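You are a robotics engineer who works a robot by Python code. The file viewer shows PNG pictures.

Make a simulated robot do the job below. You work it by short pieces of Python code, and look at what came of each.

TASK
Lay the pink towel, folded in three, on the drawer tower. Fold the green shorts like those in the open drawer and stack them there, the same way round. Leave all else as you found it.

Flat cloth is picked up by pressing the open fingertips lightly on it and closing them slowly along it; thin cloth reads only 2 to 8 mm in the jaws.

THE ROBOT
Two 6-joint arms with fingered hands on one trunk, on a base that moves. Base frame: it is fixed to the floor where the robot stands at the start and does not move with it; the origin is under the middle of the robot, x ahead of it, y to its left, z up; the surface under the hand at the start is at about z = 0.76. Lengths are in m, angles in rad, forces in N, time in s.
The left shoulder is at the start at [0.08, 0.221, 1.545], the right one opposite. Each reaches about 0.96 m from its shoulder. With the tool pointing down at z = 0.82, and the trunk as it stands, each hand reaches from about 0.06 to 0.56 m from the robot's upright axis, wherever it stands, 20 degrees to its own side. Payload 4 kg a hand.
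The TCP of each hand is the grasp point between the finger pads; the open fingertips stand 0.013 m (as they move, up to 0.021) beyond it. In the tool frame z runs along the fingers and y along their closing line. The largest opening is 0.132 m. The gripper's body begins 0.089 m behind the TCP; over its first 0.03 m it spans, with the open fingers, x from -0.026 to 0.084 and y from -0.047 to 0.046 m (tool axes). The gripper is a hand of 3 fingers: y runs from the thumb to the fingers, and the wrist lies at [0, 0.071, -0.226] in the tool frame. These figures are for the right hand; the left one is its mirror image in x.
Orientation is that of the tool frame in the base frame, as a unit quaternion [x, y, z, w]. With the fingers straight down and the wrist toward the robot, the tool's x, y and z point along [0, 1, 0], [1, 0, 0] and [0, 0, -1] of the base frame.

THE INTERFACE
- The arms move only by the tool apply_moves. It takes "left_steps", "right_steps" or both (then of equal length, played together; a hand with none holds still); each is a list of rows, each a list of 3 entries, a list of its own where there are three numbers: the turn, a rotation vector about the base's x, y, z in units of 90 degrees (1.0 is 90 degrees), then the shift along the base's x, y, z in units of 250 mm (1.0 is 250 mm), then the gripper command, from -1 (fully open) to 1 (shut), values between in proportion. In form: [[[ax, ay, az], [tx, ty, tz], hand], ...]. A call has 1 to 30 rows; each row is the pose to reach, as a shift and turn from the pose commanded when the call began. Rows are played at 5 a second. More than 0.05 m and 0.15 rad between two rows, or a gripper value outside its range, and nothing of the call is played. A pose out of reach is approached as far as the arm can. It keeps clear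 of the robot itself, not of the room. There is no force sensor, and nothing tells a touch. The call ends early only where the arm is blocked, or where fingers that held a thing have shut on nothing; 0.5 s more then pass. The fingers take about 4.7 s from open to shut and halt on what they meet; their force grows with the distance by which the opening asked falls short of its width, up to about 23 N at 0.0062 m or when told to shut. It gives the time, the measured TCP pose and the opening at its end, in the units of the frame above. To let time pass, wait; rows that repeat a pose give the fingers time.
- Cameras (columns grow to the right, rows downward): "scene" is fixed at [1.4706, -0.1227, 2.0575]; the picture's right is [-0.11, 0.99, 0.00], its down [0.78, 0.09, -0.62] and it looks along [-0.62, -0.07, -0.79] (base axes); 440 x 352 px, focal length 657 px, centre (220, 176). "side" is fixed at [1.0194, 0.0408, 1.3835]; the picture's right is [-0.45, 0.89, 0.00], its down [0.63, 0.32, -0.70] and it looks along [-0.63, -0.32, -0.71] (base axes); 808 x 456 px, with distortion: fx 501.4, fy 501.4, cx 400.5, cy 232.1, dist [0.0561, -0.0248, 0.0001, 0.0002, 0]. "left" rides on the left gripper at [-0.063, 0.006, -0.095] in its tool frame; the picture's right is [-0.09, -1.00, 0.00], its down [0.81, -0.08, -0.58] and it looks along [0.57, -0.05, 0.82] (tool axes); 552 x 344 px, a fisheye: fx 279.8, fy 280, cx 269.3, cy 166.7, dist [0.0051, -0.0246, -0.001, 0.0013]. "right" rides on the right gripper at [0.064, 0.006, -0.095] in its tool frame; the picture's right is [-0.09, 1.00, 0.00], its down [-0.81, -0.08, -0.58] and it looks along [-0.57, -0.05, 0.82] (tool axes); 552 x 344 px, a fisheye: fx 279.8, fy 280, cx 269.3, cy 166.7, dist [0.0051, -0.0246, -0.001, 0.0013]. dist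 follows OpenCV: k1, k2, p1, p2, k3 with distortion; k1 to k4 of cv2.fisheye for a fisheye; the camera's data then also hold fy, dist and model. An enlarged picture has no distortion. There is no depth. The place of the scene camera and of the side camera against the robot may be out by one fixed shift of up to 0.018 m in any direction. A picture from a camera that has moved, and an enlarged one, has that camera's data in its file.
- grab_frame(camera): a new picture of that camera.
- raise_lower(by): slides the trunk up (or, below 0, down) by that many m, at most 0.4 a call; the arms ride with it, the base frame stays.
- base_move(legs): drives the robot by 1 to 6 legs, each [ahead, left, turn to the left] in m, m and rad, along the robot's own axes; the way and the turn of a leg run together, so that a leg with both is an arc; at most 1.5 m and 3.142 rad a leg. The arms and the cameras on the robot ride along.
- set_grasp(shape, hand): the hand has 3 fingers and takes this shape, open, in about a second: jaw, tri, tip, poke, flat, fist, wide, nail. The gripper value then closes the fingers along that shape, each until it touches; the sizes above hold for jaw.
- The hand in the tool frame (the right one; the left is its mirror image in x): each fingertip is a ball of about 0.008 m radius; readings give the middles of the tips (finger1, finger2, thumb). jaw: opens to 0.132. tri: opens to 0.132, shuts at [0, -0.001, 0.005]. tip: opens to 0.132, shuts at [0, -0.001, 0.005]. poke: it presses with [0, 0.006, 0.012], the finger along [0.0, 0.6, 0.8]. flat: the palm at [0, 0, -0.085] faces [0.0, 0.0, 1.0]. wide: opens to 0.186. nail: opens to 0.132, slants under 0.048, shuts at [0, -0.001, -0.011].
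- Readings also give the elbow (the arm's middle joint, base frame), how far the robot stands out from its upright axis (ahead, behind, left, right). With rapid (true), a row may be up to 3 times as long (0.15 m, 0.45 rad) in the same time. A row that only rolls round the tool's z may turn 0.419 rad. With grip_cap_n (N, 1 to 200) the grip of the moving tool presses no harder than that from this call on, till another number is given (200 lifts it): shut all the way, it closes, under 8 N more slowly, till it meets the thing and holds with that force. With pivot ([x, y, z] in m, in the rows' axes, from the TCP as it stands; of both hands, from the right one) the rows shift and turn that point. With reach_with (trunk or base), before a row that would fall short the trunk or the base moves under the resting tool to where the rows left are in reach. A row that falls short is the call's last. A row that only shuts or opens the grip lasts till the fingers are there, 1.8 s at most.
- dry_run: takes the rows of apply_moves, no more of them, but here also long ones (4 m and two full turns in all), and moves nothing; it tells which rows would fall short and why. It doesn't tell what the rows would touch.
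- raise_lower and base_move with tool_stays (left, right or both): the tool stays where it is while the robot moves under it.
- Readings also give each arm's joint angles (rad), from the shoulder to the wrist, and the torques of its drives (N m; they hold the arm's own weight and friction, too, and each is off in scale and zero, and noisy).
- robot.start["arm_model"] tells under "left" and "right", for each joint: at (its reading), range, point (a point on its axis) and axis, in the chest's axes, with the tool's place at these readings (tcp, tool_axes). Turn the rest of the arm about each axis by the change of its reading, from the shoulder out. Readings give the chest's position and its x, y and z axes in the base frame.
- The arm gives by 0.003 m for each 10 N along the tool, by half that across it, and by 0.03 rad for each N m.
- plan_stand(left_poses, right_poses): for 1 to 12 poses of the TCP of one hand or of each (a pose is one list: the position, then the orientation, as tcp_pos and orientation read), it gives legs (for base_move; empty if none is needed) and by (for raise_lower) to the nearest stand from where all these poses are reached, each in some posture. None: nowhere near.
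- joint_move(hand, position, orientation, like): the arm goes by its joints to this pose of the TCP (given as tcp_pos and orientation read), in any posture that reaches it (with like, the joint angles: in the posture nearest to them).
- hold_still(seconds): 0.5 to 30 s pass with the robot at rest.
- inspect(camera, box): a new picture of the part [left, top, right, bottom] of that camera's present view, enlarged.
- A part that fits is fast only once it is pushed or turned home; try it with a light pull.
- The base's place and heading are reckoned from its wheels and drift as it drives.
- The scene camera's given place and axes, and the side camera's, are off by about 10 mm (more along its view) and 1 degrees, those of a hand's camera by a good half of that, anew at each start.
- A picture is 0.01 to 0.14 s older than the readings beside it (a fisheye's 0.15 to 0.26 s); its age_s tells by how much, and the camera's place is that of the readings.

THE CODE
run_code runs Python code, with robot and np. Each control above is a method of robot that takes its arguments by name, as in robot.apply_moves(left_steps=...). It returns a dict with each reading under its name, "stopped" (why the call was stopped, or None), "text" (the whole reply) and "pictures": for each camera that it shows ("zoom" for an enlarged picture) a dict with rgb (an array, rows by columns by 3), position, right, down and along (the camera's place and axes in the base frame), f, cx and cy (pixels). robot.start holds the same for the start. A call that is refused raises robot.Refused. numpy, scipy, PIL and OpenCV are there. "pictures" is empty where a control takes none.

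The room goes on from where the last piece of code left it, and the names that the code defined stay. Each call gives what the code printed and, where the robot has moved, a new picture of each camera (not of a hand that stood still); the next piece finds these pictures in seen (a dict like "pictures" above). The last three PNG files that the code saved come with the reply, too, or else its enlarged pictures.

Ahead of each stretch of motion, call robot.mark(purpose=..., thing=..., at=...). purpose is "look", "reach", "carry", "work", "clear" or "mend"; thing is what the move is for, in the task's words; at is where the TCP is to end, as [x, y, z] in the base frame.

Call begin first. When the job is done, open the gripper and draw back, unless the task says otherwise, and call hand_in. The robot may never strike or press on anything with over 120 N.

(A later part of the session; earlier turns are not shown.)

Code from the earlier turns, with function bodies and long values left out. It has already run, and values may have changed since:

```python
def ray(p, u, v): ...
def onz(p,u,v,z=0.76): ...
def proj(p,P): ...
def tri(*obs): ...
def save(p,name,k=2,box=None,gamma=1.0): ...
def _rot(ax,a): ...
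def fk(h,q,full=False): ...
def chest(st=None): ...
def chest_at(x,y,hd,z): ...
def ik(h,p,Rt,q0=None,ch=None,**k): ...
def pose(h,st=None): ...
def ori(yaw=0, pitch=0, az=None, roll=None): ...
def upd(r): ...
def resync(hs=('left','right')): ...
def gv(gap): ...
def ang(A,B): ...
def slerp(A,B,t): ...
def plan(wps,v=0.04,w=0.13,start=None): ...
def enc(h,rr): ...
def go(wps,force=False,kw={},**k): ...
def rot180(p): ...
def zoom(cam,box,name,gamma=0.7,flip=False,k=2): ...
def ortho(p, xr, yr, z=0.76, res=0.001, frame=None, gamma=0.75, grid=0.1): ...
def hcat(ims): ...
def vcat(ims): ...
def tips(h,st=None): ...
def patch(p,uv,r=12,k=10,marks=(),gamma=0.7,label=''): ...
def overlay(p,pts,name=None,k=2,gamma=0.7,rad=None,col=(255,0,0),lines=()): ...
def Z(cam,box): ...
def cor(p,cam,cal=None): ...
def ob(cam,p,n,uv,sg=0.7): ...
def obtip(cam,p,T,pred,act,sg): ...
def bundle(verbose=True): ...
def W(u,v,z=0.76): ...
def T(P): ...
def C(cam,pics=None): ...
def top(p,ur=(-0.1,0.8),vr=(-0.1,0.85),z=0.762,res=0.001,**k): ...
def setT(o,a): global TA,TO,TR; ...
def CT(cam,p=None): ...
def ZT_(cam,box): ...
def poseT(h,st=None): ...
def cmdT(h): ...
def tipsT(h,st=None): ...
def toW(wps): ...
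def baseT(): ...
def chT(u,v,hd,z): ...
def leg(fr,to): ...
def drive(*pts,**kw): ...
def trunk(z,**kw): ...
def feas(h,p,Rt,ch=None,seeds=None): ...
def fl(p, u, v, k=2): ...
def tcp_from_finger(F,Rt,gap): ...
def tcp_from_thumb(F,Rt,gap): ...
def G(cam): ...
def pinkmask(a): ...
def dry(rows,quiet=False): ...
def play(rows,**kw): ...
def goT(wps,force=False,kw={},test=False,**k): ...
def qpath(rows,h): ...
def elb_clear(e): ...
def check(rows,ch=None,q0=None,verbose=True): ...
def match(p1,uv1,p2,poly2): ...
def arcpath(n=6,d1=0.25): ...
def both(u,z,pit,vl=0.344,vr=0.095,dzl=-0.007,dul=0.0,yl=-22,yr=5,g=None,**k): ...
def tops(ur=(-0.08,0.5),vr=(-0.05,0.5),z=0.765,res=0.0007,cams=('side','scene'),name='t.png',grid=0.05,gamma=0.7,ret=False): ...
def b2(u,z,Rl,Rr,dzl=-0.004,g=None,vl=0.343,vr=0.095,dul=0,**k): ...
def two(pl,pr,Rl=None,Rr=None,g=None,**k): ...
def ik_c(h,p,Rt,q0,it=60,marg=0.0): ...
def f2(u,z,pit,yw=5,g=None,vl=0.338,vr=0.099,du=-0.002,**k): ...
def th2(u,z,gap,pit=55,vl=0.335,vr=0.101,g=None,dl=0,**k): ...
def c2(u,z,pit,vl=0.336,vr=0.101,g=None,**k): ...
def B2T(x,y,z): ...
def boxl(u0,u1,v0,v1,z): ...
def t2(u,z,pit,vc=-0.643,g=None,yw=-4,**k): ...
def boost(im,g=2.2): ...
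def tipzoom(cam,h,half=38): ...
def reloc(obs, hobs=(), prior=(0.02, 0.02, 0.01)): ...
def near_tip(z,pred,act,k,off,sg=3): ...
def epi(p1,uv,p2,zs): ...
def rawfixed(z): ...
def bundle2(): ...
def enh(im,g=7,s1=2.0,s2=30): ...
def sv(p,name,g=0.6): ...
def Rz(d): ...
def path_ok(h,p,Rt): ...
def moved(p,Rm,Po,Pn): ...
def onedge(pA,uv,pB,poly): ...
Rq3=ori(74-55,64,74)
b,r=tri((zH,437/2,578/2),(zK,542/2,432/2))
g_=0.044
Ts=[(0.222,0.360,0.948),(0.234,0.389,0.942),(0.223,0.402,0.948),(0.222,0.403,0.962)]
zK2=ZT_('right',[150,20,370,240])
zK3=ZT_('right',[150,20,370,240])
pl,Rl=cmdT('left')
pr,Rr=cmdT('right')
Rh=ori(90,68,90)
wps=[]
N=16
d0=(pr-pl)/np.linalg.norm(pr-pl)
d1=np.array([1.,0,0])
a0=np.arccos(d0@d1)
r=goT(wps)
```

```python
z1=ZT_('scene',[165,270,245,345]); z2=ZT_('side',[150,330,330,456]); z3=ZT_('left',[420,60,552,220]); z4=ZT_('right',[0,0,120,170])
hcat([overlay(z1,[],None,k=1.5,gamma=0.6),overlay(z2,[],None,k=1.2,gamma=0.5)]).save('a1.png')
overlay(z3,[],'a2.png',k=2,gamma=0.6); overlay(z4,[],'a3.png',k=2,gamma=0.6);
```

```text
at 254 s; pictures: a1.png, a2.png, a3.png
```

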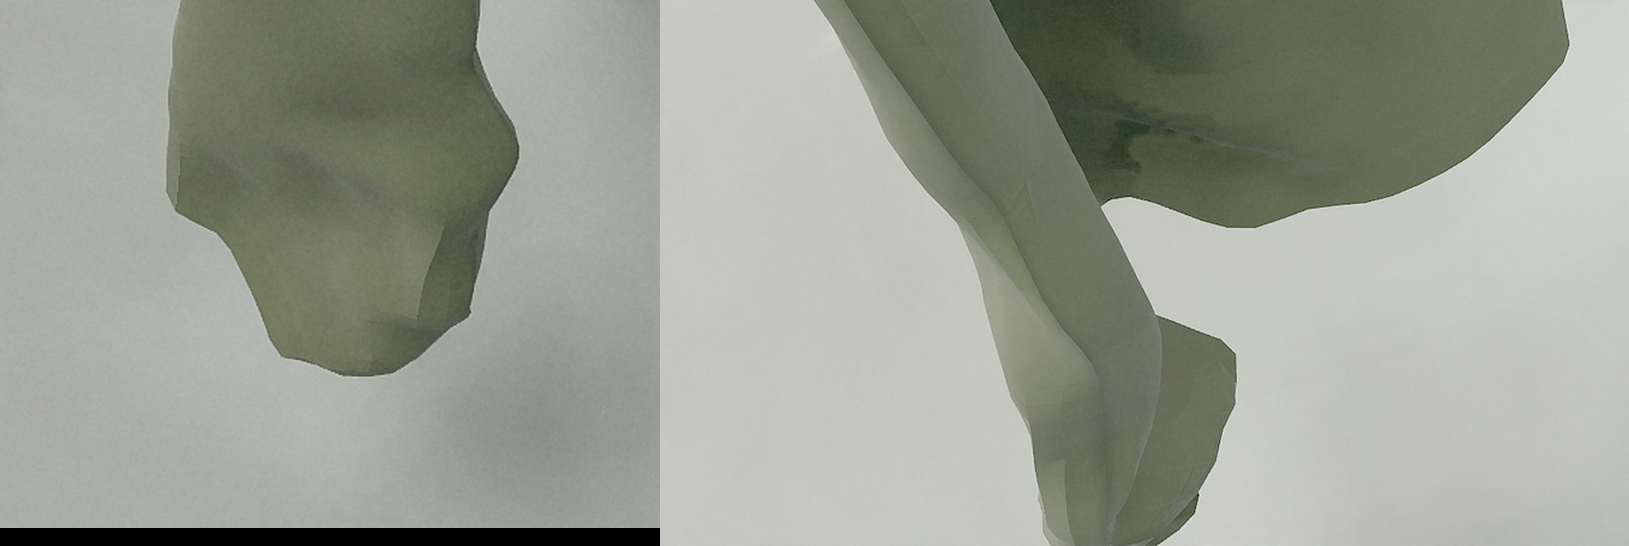

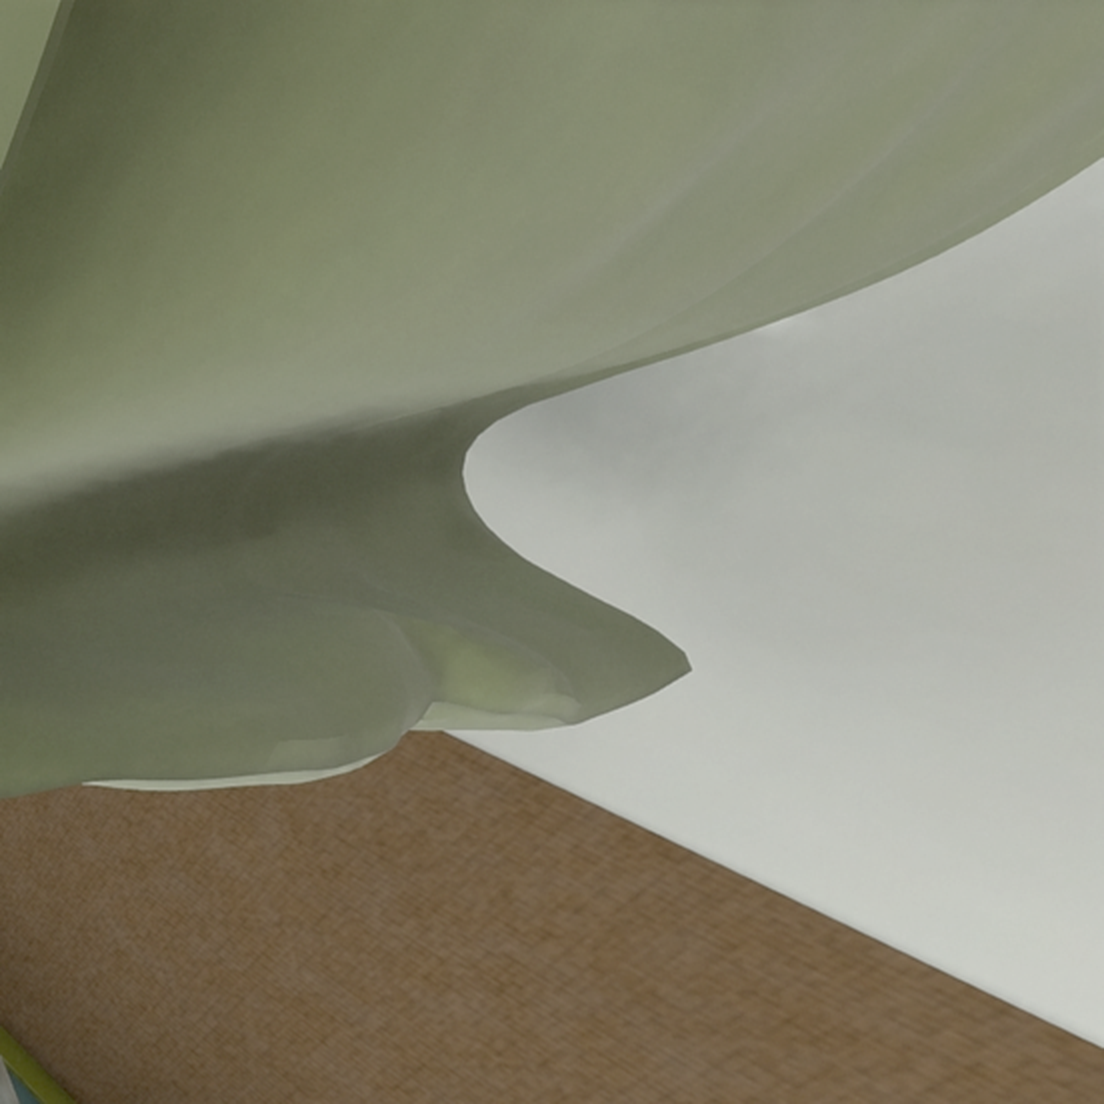

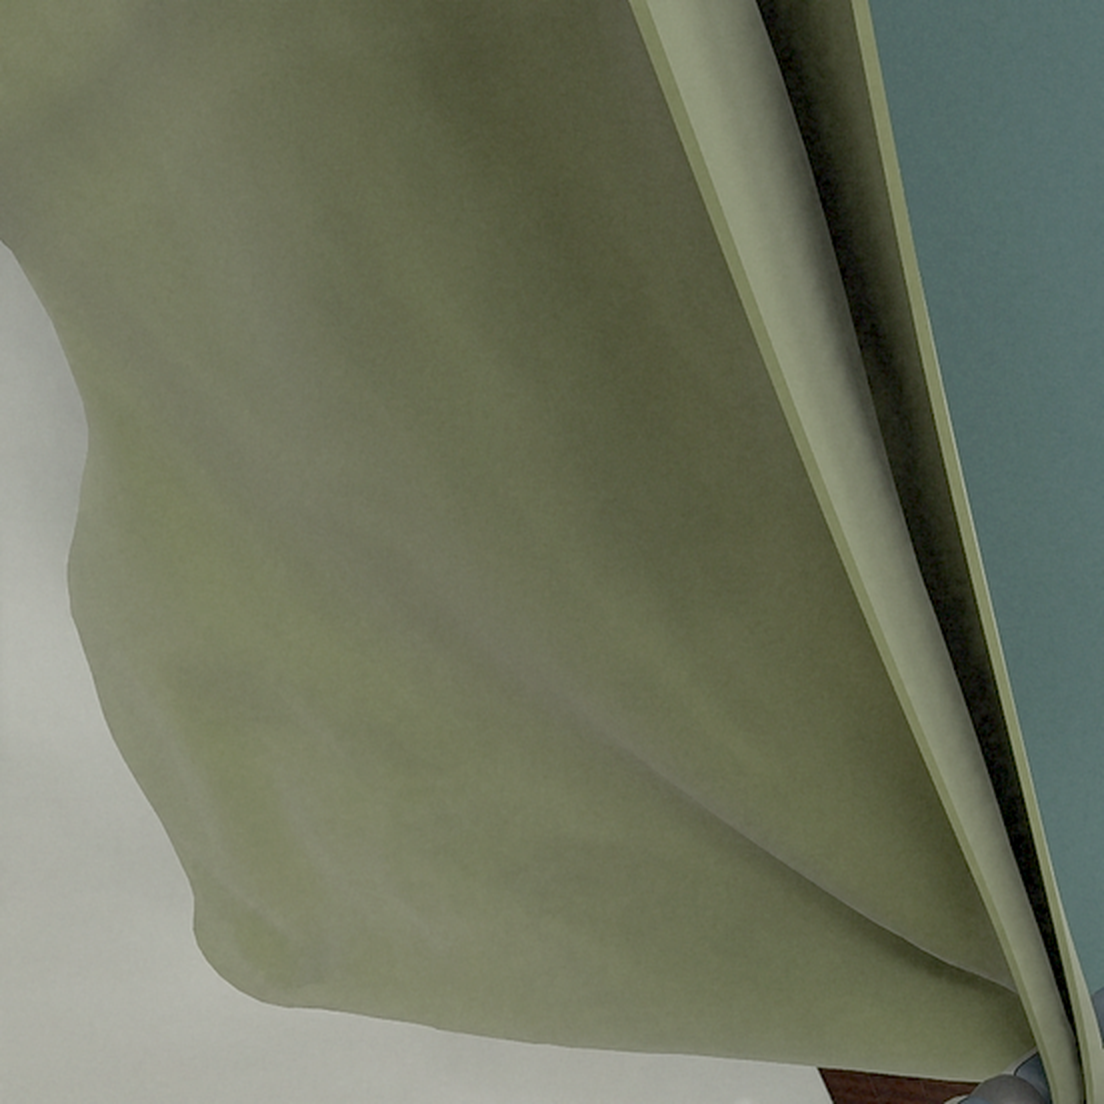

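```python
S=G('side'); C=ZT_('scene',[100,0,330,330])
print('crotch',tri((S,350,203),(C,600/2.5,482/2.5)))
print('left inner hem',tri((S,375,289),(C,598/2.5,578/2.5)))
print('right inner hem',tri((S,342,342),(C,586/2.5,672/2.5)))
print('left outer bulge',tri((S,479,243),(C,728/2.5,478/2.5)))
o,d=ray(z3,692/2,668/2); print([ (o+d*(z_-o[2])/d[2]).round(3) for z_ in (0.86,0.83,0.80)])
print('right hem',tri((z2,(1236-660)/1.2,354/1.2),(z1,518/1.5,152/1.5)))
hcat([overlay(C,[],None,k=2.5,gamma=0.6)]).save('a1.png')
```

```text
crotch (array([0.2963, 0.4693, 1.0362]), [0.0008, 0.0008])
left inner hem (array([0.2577, 0.458 , 0.8486]), [0.0014, 0.0014])
right inner hem (array([0.3425, 0.4808, 0.8424]), [0.0011, 0.0011])
left outer bulge (array([0.1349, 0.5318, 0.8847]), [0.0057, 0.0057])
[array([0.091, 0.436, 0.86 ]), array([0.084, 0.441, 0.83 ]), array([0.077, 0.445, 0.8  ])]
right hem (array([0.483 , 0.5396, 0.9564]), [0.0008, 0.0008])
at 255 s; pictures: a1.png
```

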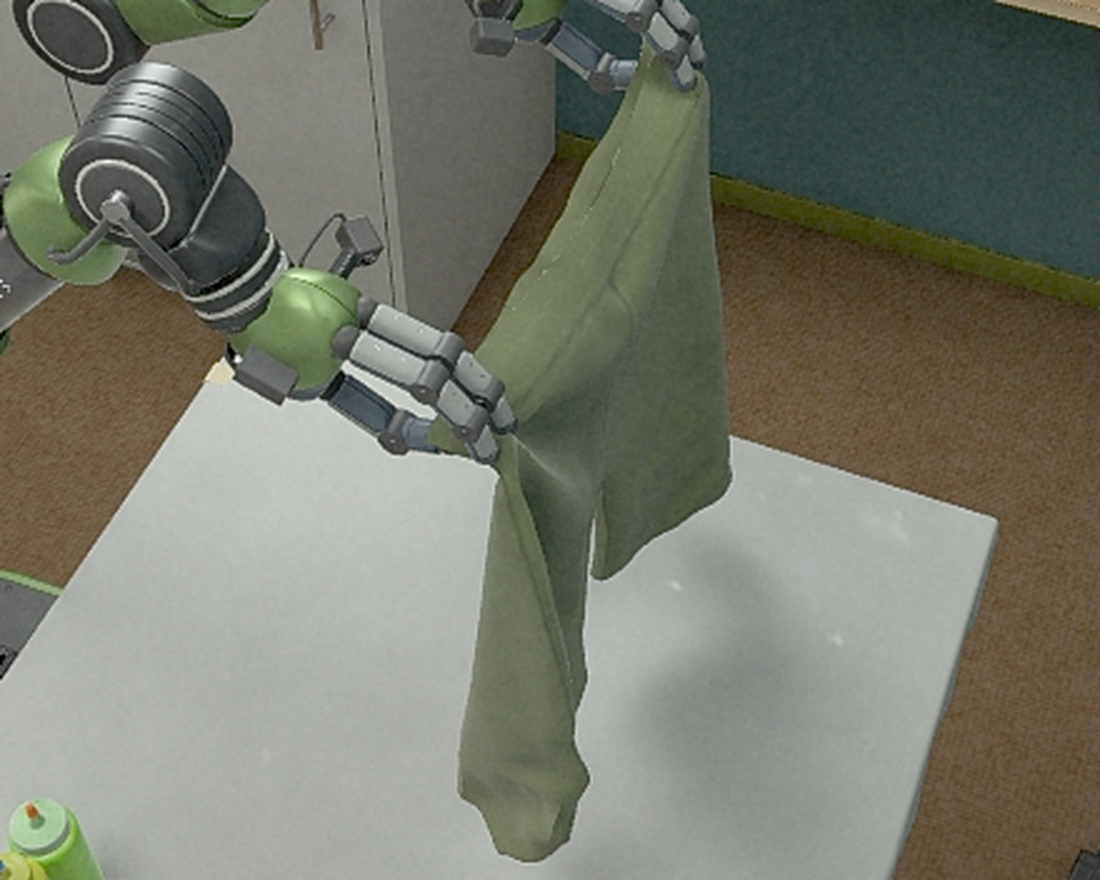

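```python
c=0.312; hw=0.178
def lay(v,z,pit,hw_=None,g=None,**k):
    h=hw if hw_ is None else hw_
    return two((c-h,v,z),(c+h,v,z),ori(90,pit,90),ori(90,pit,90),g,**k)
wps=[lay(0.54,1.26,64,n=3),lay(0.585,1.215,60,n=2),lay(0.55,1.175,58,n=2),lay(0.46,1.11,55,v=0.04) if False else lay(0.46,1.11,55,n=3),lay(0.34,1.015,52,n=4),lay(0.22,0.915,46,n=4),lay(0.13,0.835,40,n=4),lay(0.085,0.795,36,n=2)]
rows=goT(wps,test=True)
```

```text
left 24 rows; bad [] 0 maxjump 0.15 margin 0.19 elbow 0.091 q [ 0.1  -0.43  0.    1.48 -0.01 -1.12 -0.12]
right 24 rows; bad [] 0 maxjump 0.15 margin 0.18 elbow 0.142 q [-0.61 -0.38  0.    1.44  0.05 -1.12  0.61]
DRY: every row is in reach
at 255 s; pictures: scene, side
```

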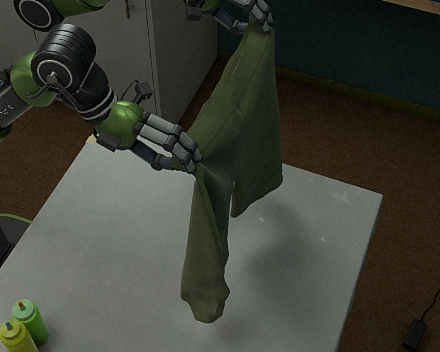

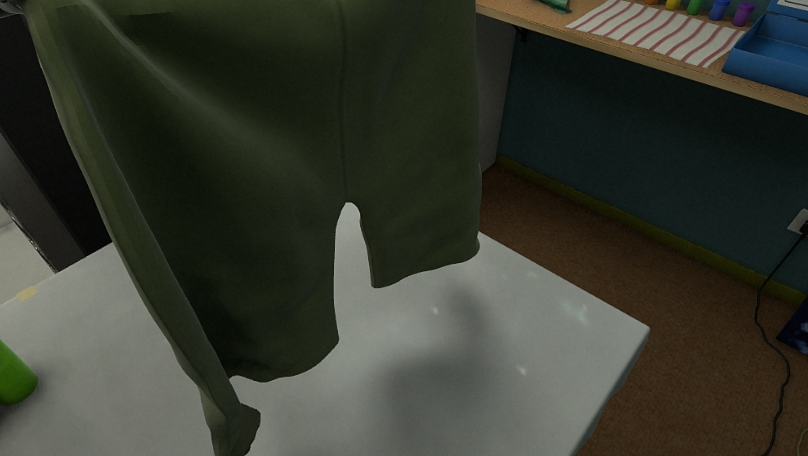

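```python
z3=ZT_('left',[330,0,552,150]); z4=ZT_('right',[0,0,220,120]); z5=ZT_('side',[150,0,500,300])
boost(overlay(z3,[],None,k=1.7,gamma=0.6)).save('a1.png'); boost(overlay(z4,[],None,k=1.7,gamma=0.6)).save('a2.png'); boost(overlay(z5,[],None,k=1.7,gamma=0.5)).save('a3.png')
```

```text
at 255 s; pictures: a1.png, a2.png, a3.png
```

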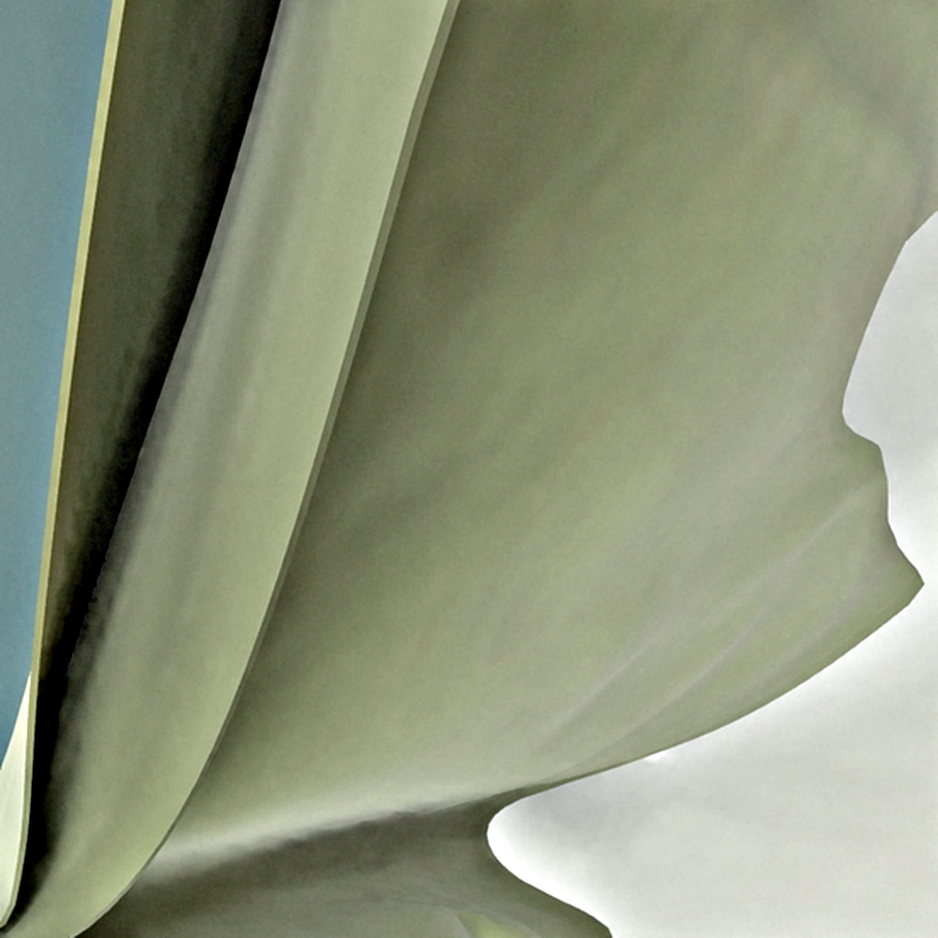

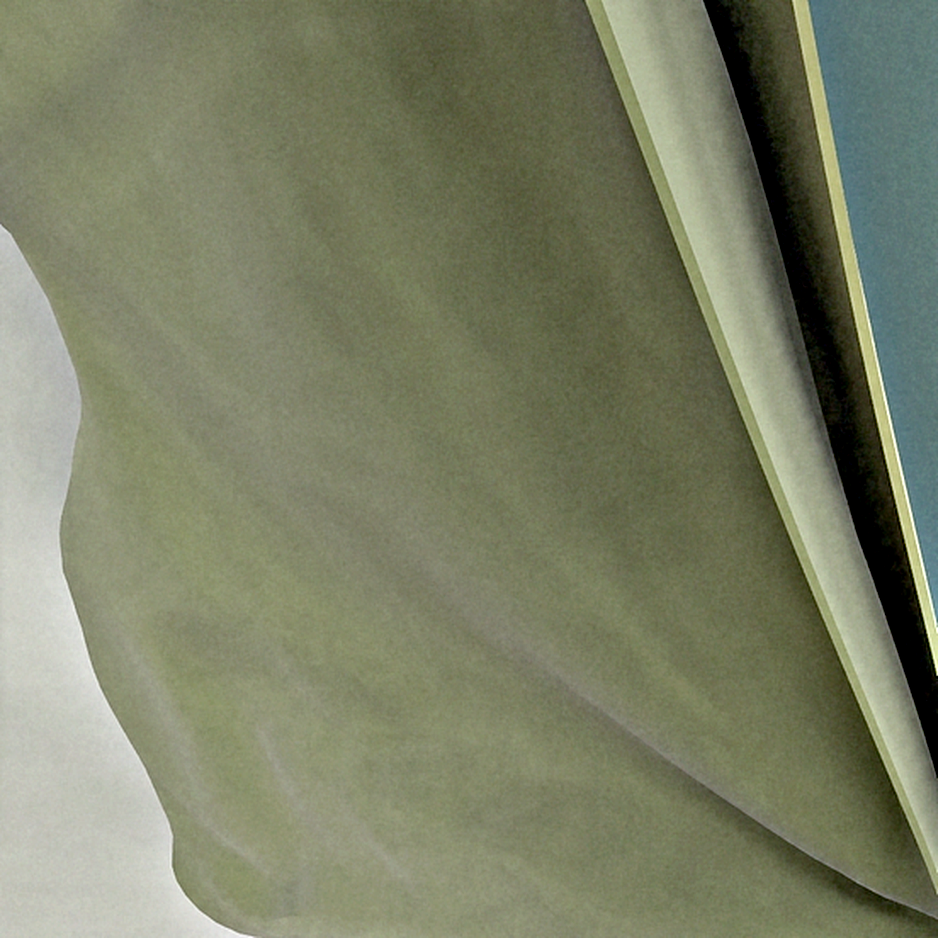

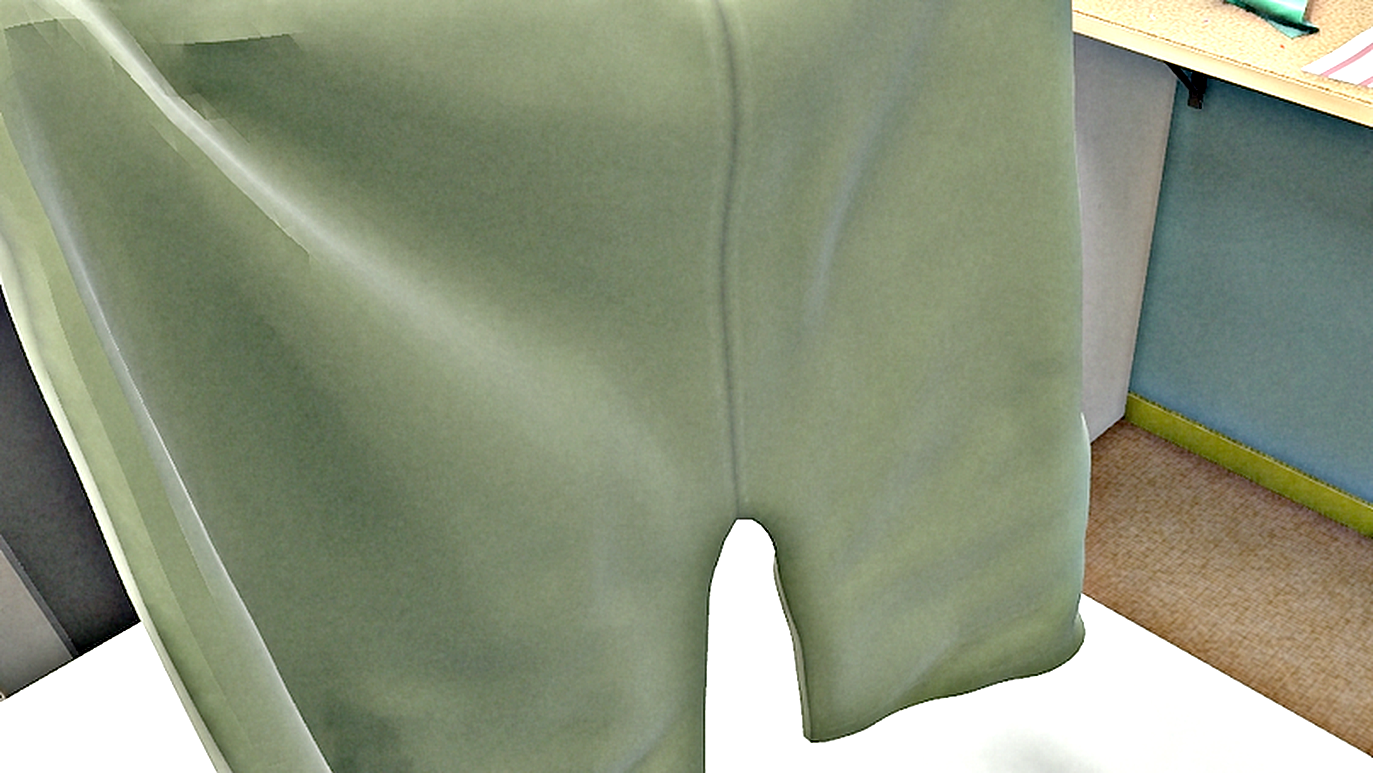

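```python
hw=0.1765
wps=[lay(0.54,1.26,64,n=3),lay(0.585,1.215,60,n=2),lay(0.55,1.175,58,n=2),lay(0.46,1.11,55,n=3),lay(0.34,1.015,52,n=4),lay(0.25,0.94,47,n=3)]
robot.mark(purpose='work',thing='green shorts',at=W(c,0.085,0.795).tolist())
goT(wps)
tops((-0.06,0.72),(0.0,0.76),0.765,0.0009)
```

```text
left 17 rows; bad [] 0 maxjump 0.15 margin 0.19 elbow 0.123 q [ 0.04 -0.26  0.    1.76  0.01 -1.38 -0.06]
right 17 rows; bad [] 0 maxjump 0.15 margin 0.18 elbow 0.144 q [-0.36 -0.23  0.    1.74 -0.04 -1.39  0.38]
left [0.137  0.2499 0.9407] err [ 0.0015 -0.0001  0.0007] 0.01 gap 0.0 t 259.2 tips(tool) [[-0.0117, 0.005, 0.0068], [0.0121, 0.0065, 0.0059], [-0.0005, -0.0058, 0.005]]
right [0.4882 0.2502 0.94  ] err [-0.0003  0.0002  0.    ] 0.005 gap 0.0 t 259.2 tips(tool) [[0.0117, 0.0057, 0.0068], [-0.0114, 0.0055, 0.0065], [0.001, -0.0073, 0.0054]]
at 260 s; pictures: scene, right, left, side, t.png
```

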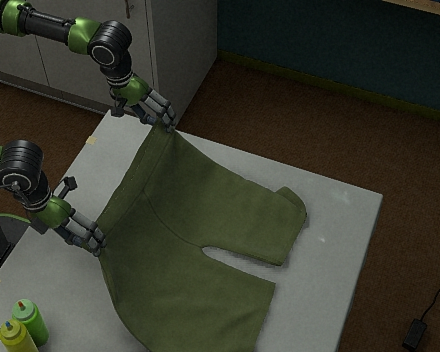

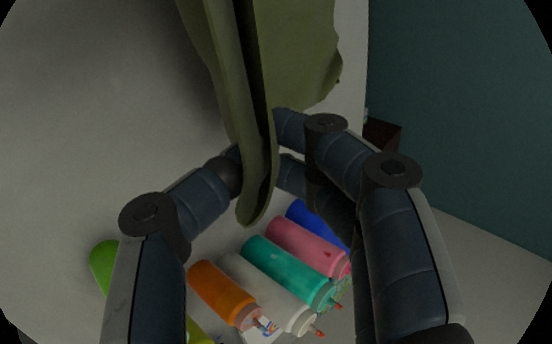

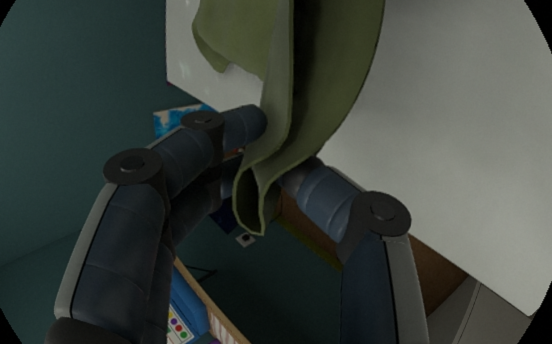

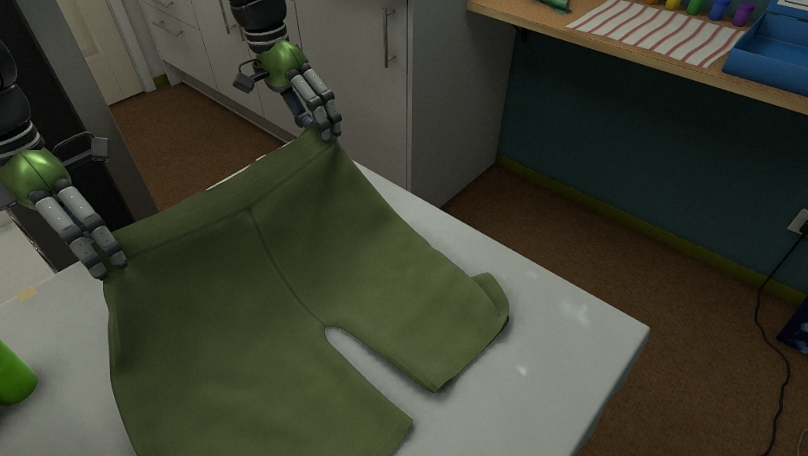

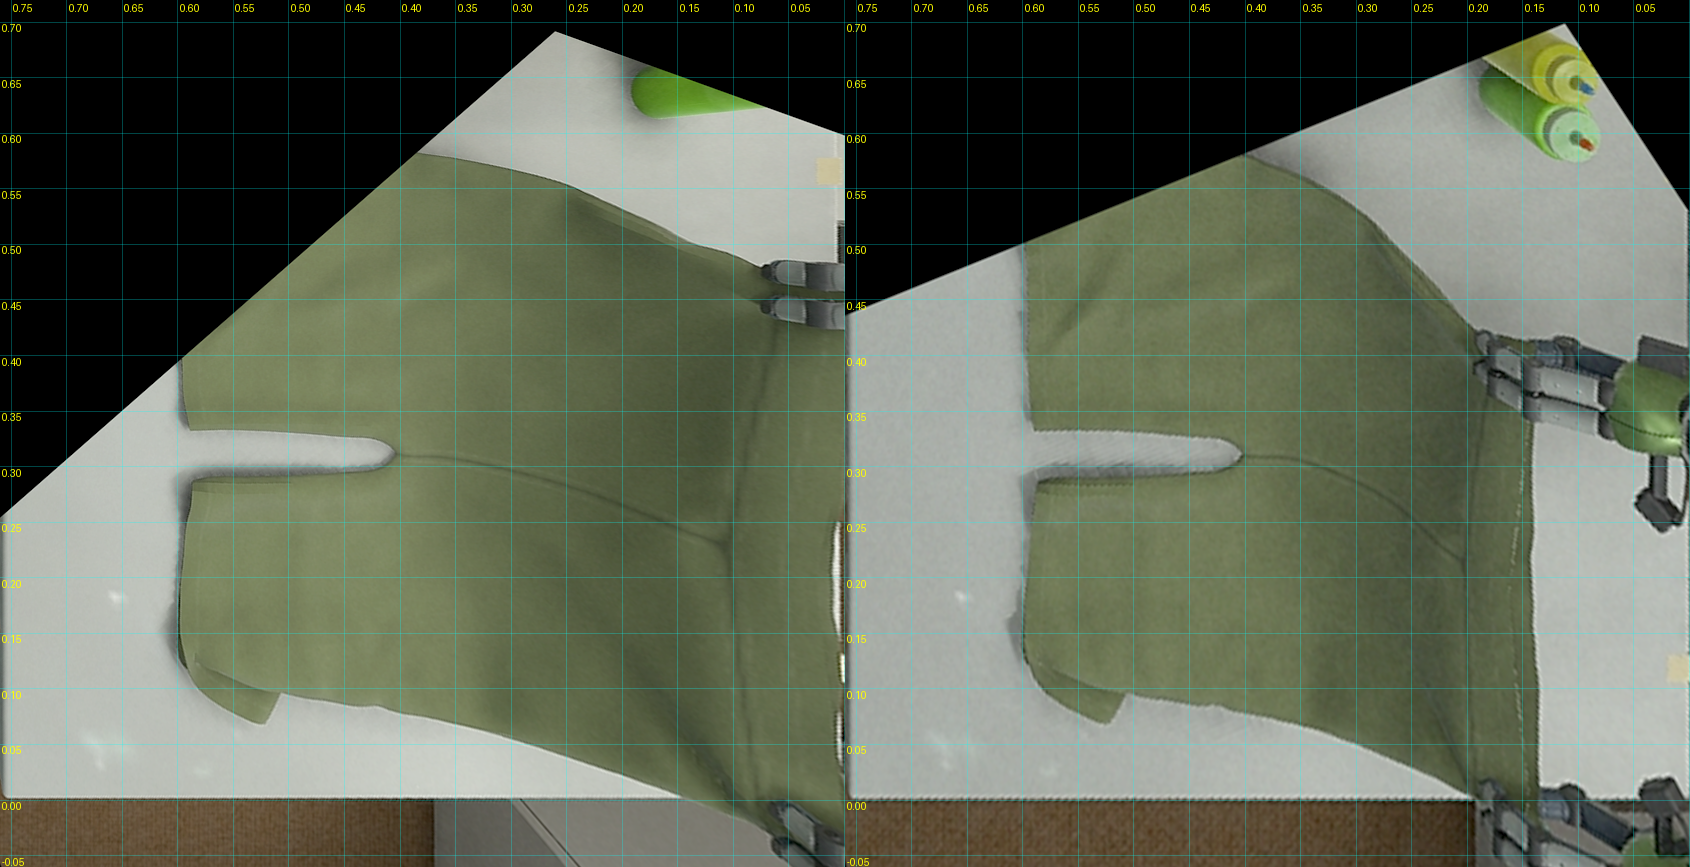

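```python
c=0.318
wps=[lay(0.16,0.87,43,n=3),lay(0.095,0.815,39,n=3),lay(0.06,0.79,36,n=2)]
goT(wps)
tops((-0.06,0.72),(-0.04,0.70),0.765,0.0009);
```

```text
left 8 rows; bad [] 0 maxjump 0.06 margin 0.68 elbow 0.093 q [ 0.07 -0.47  0.    1.48 -0.01 -1.08 -0.09]
right 8 rows; bad [] 0 maxjump 0.05 margin 0.66 elbow 0.142 q [-0.67 -0.41  0.    1.45  0.05 -1.09  0.67]
left [0.1424 0.0592 0.7912] err [ 0.0009 -0.0008  0.0012] 0.004 gap 0.0 t 261.8 tips(tool) [[-0.0117, 0.005, 0.0068], [0.0121, 0.0065, 0.0059], [-0.0005, -0.0058, 0.005]]
right [0.4936 0.06   0.7911] err [-0.0009 -0.      0.0011] 0.006 gap 0.0 t 261.8 tips(tool) [[0.0117, 0.0057, 0.0068], [-0.0114, 0.0055, 0.0065], [0.001, -0.0073, 0.0054]]
at 262 s; pictures: scene, right, left, side, t.png
```

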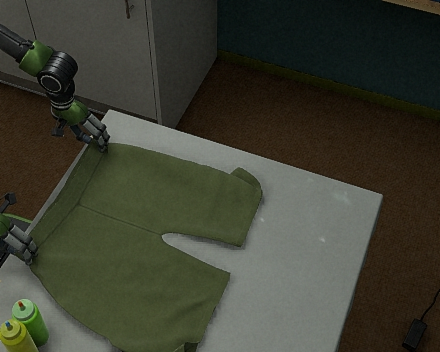

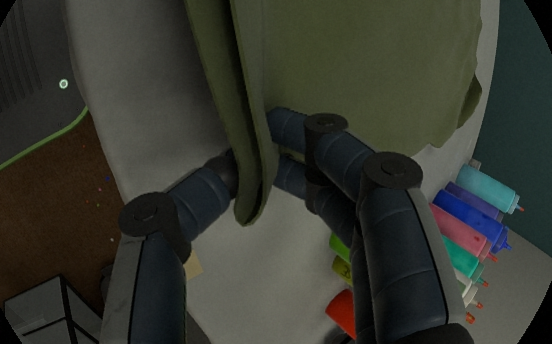

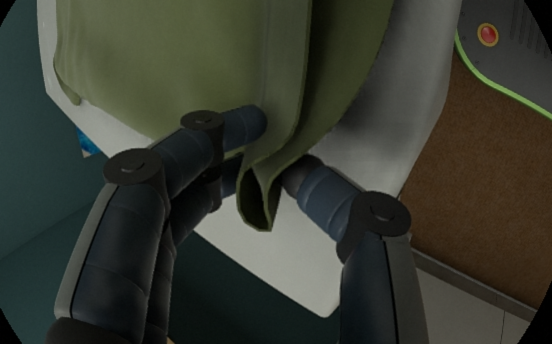

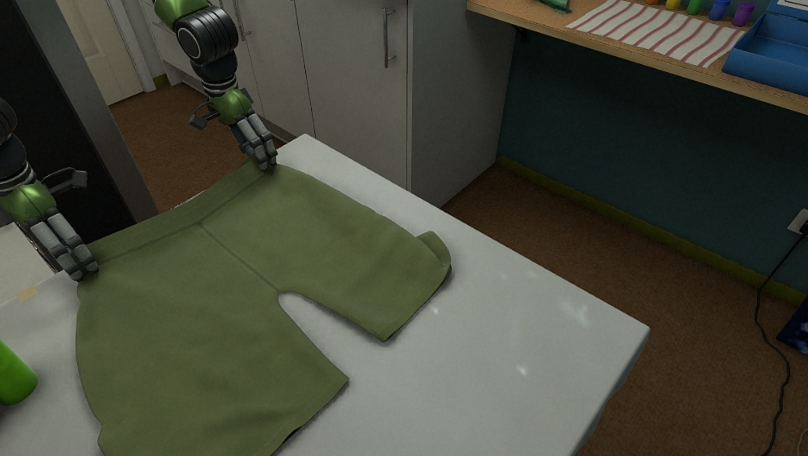

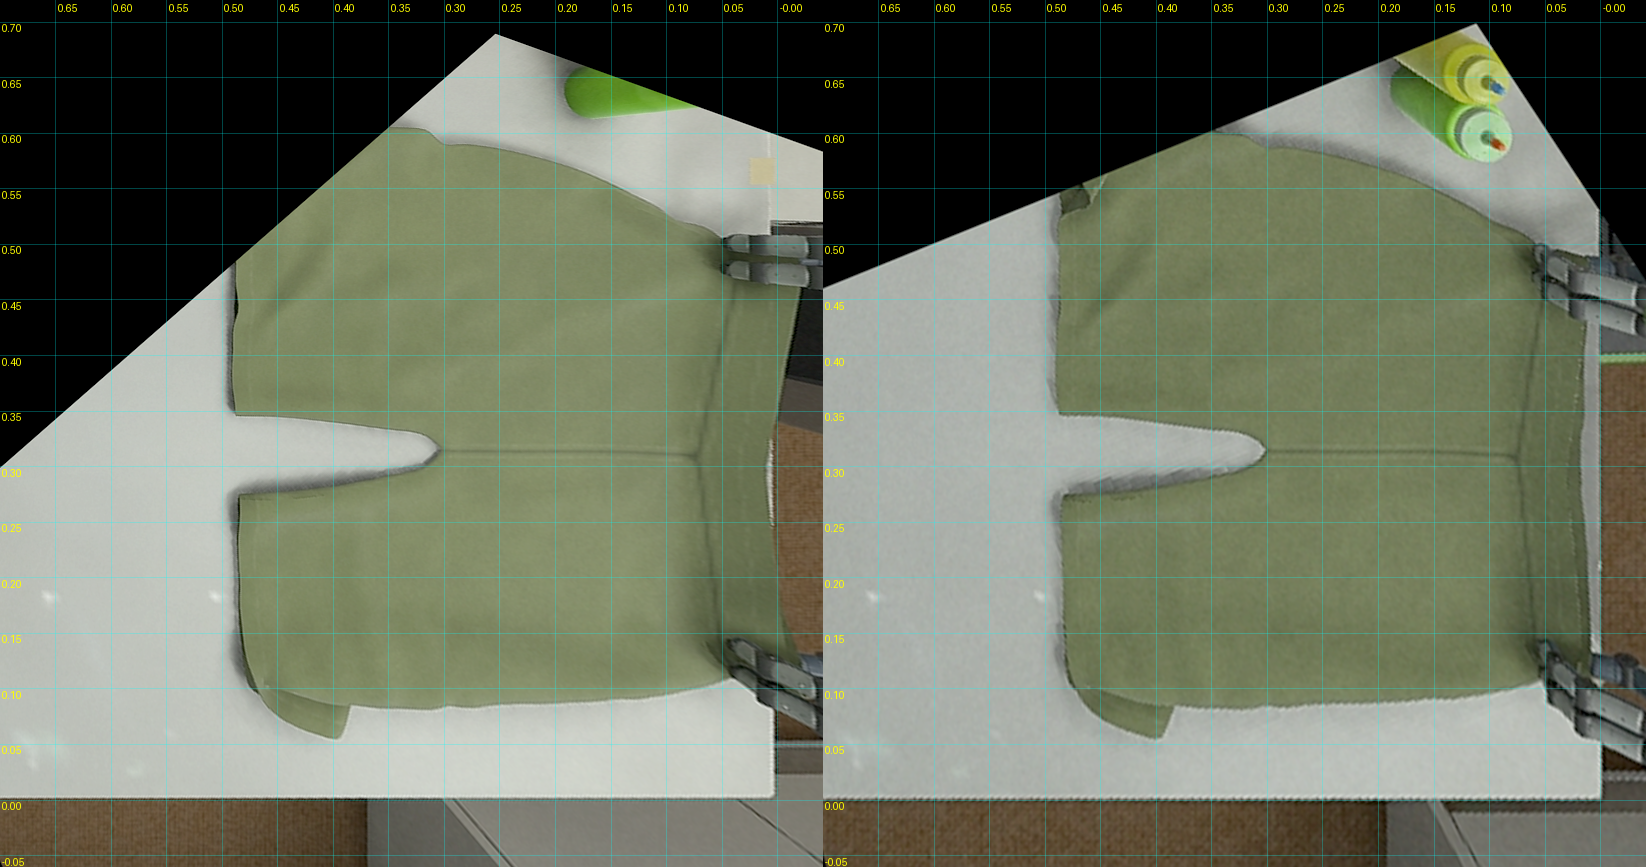

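```python
z4=ZT_('right',[400,30,510,190]); z3=ZT_('left',[30,0,130,130]); z5=ZT_('side',[360,190,470,300])
overlay(z4,[],'a1.png',k=2,gamma=0.6); overlay(z3,[],'a2.png',k=2,gamma=0.6); overlay(z5,[],'a3.png',k=2,gamma=0.7)
print(z4['position'],z3['position'])
```

```text
[0.4295 0.0053 0.8729] [ 0.2054 -0.0005  0.8709]
at 262 s; pictures: a1.png, a2.png, a3.png
```

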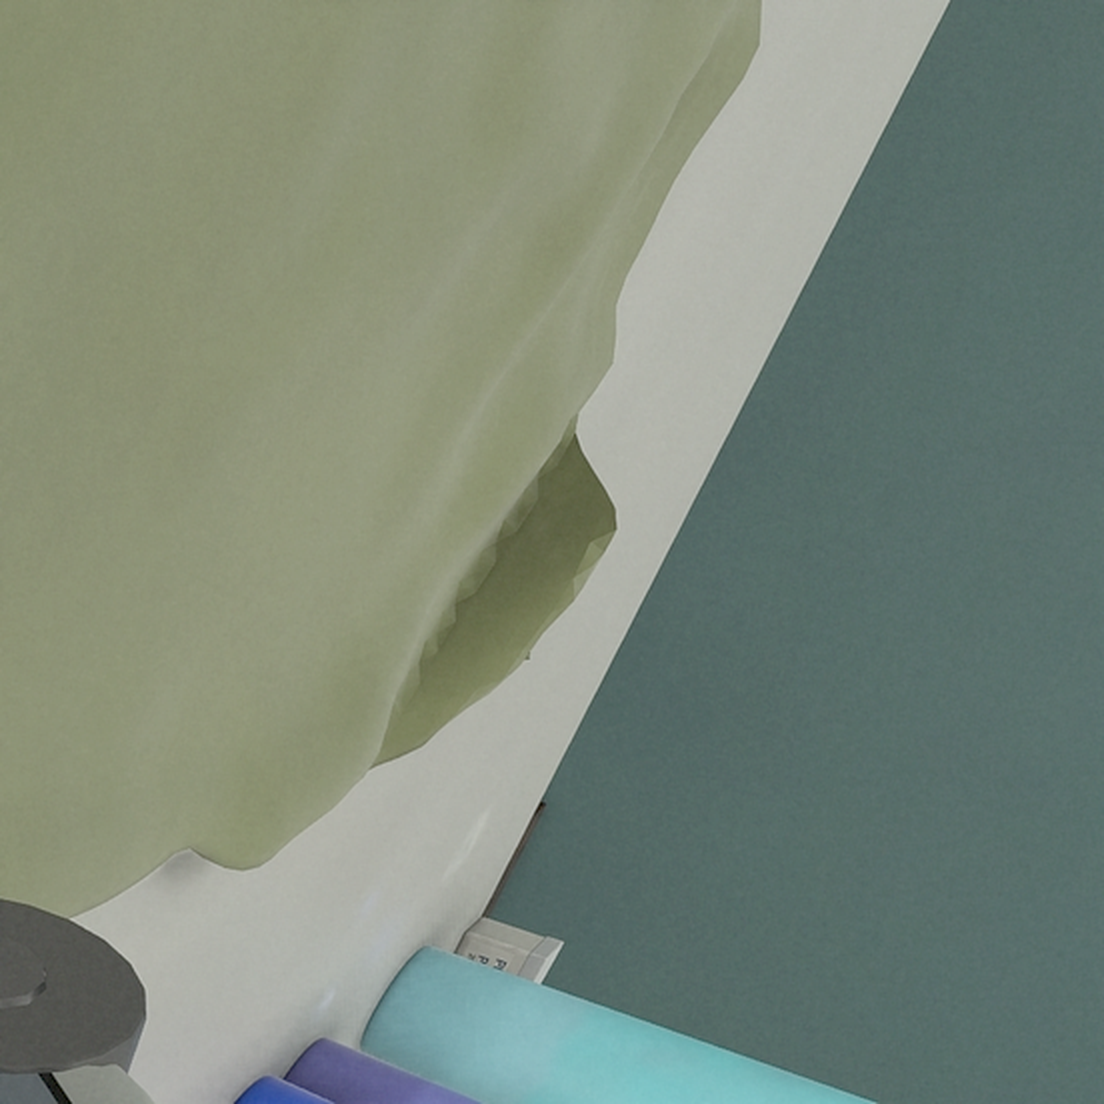

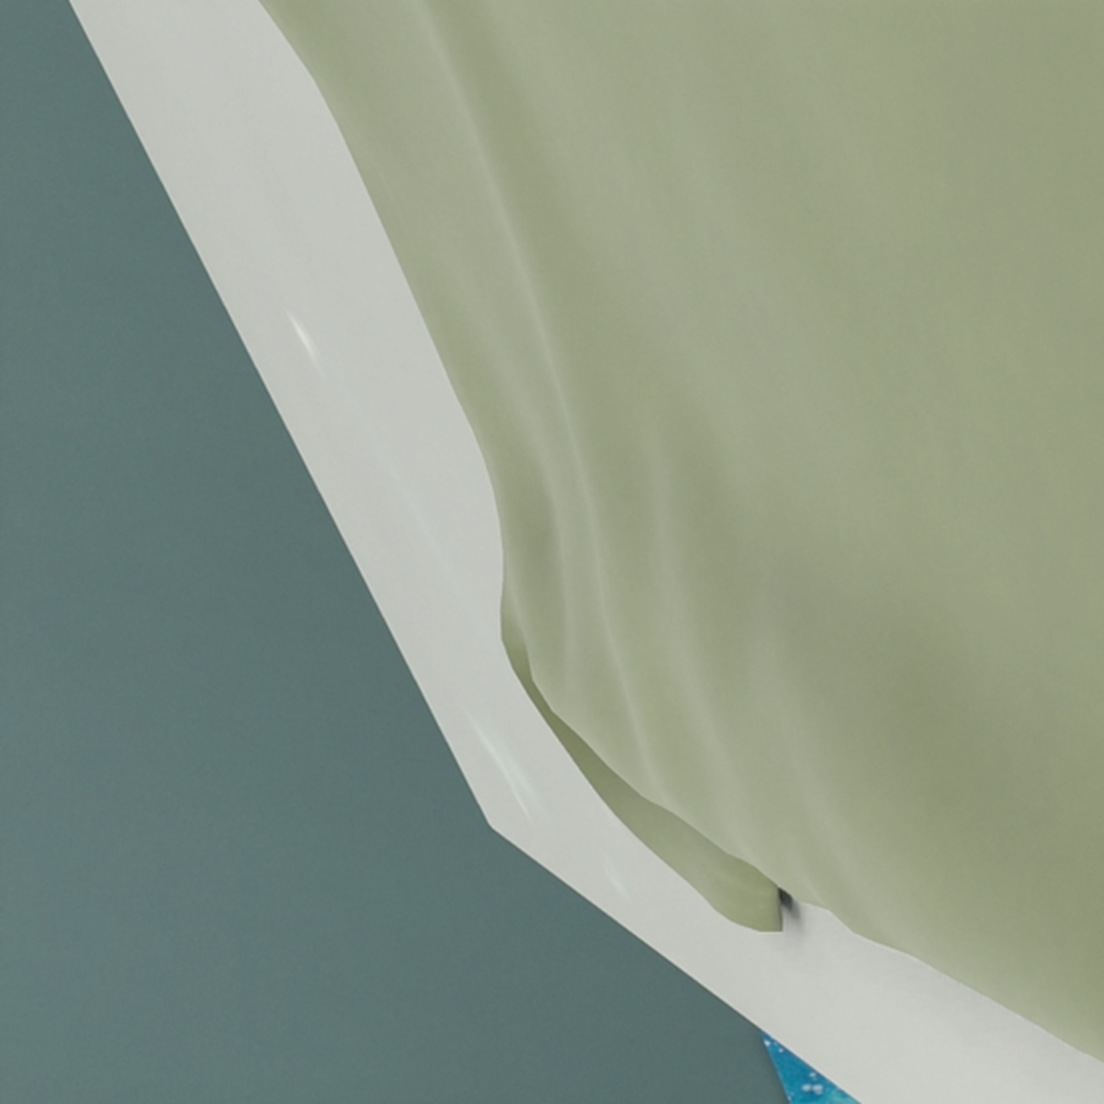

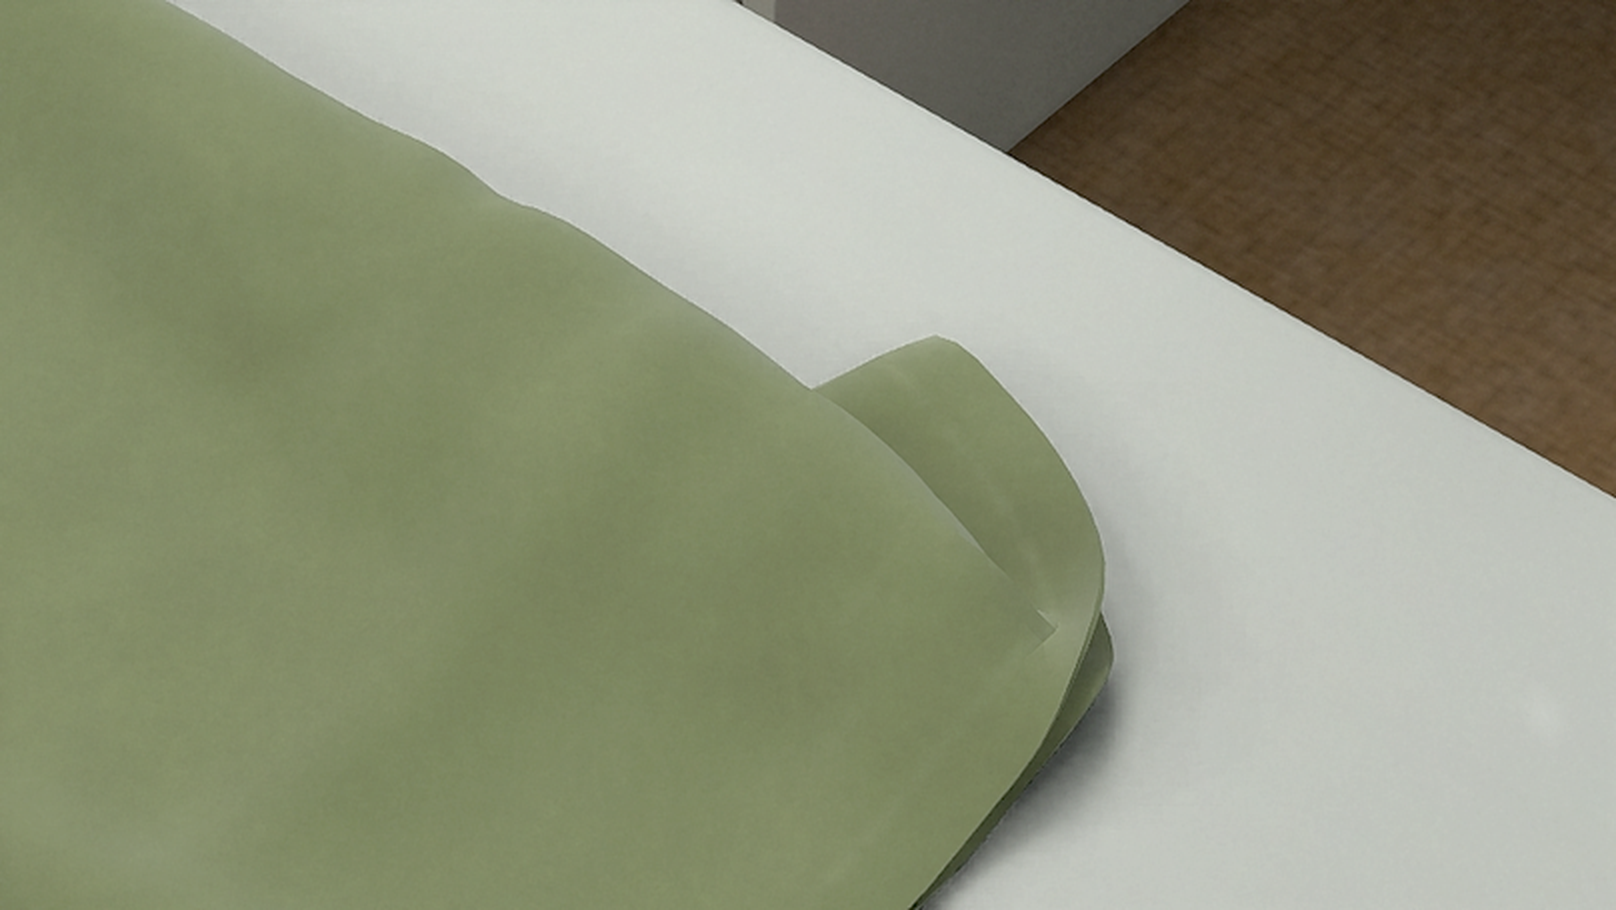

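```python
R36=ori(90,36,90)
pl,_=cmdT('left'); pr,_=cmdT('right')
def th_of(p,Rt): return p+Rt@np.array([0,-0.0065,0.005])
tl,tr=th_of(pl,R36)+[0.002,0,0],th_of(pr,R36)-[0.002,0,0]
g=0.03
wps=[two(tcp_from_thumb(tl+[0,0,-0.003],R36,g),tcp_from_thumb(tr+[0,0,-0.003],R36,g),R36,R36,gv(g),n=5),
     two(tcp_from_thumb(tl+[0,-0.045,0.0],R36,0.036),tcp_from_thumb(tr+[0,-0.045,0.0],R36,0.036),R36,R36,gv(0.036),n=3),
     two(tcp_from_thumb(tl+[0,-0.05,0.05],R36,0.04),tcp_from_thumb(tr+[0,-0.05,0.05],R36,0.04),R36,R36,gv(0.04),n=2)]
robot.mark(purpose='clear',thing='green shorts',at=W(c,0.03,0.85).tolist())
goT(wps)
tops((-0.06,0.72),(-0.04,0.70),0.765,0.0009);
```

```text
left 10 rows; bad [] 0 maxjump 0.11 margin 0.52 elbow 0.087 q [ 0.08 -0.64  0.    1.77 -0.01 -1.2  -0.1 ]
right 10 rows; bad [] 0 maxjump 0.11 margin 0.6 elbow 0.168 q [-0.82 -0.55  0.    1.73  0.06 -1.23  0.82]
left [0.1439 0.0283 0.8528] err [ 0.0004 -0.0008  0.0008] 0.006 gap 0.0393 t 265.2 tips(tool) [[-0.012, 0.0285, 0.0052], [0.0122, 0.0274, 0.0047], [0.0002, -0.0292, 0.0035]]
right [0.4924 0.0281 0.8518] err [-0.0001 -0.001  -0.0002] 0.003 gap 0.0393 t 265.2 tips(tool) [[0.0122, 0.0279, 0.005], [-0.0122, 0.028, 0.0056], [0.0004, -0.029, 0.0042]]
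at 265 s; pictures: scene, right, left, side, t.png
```

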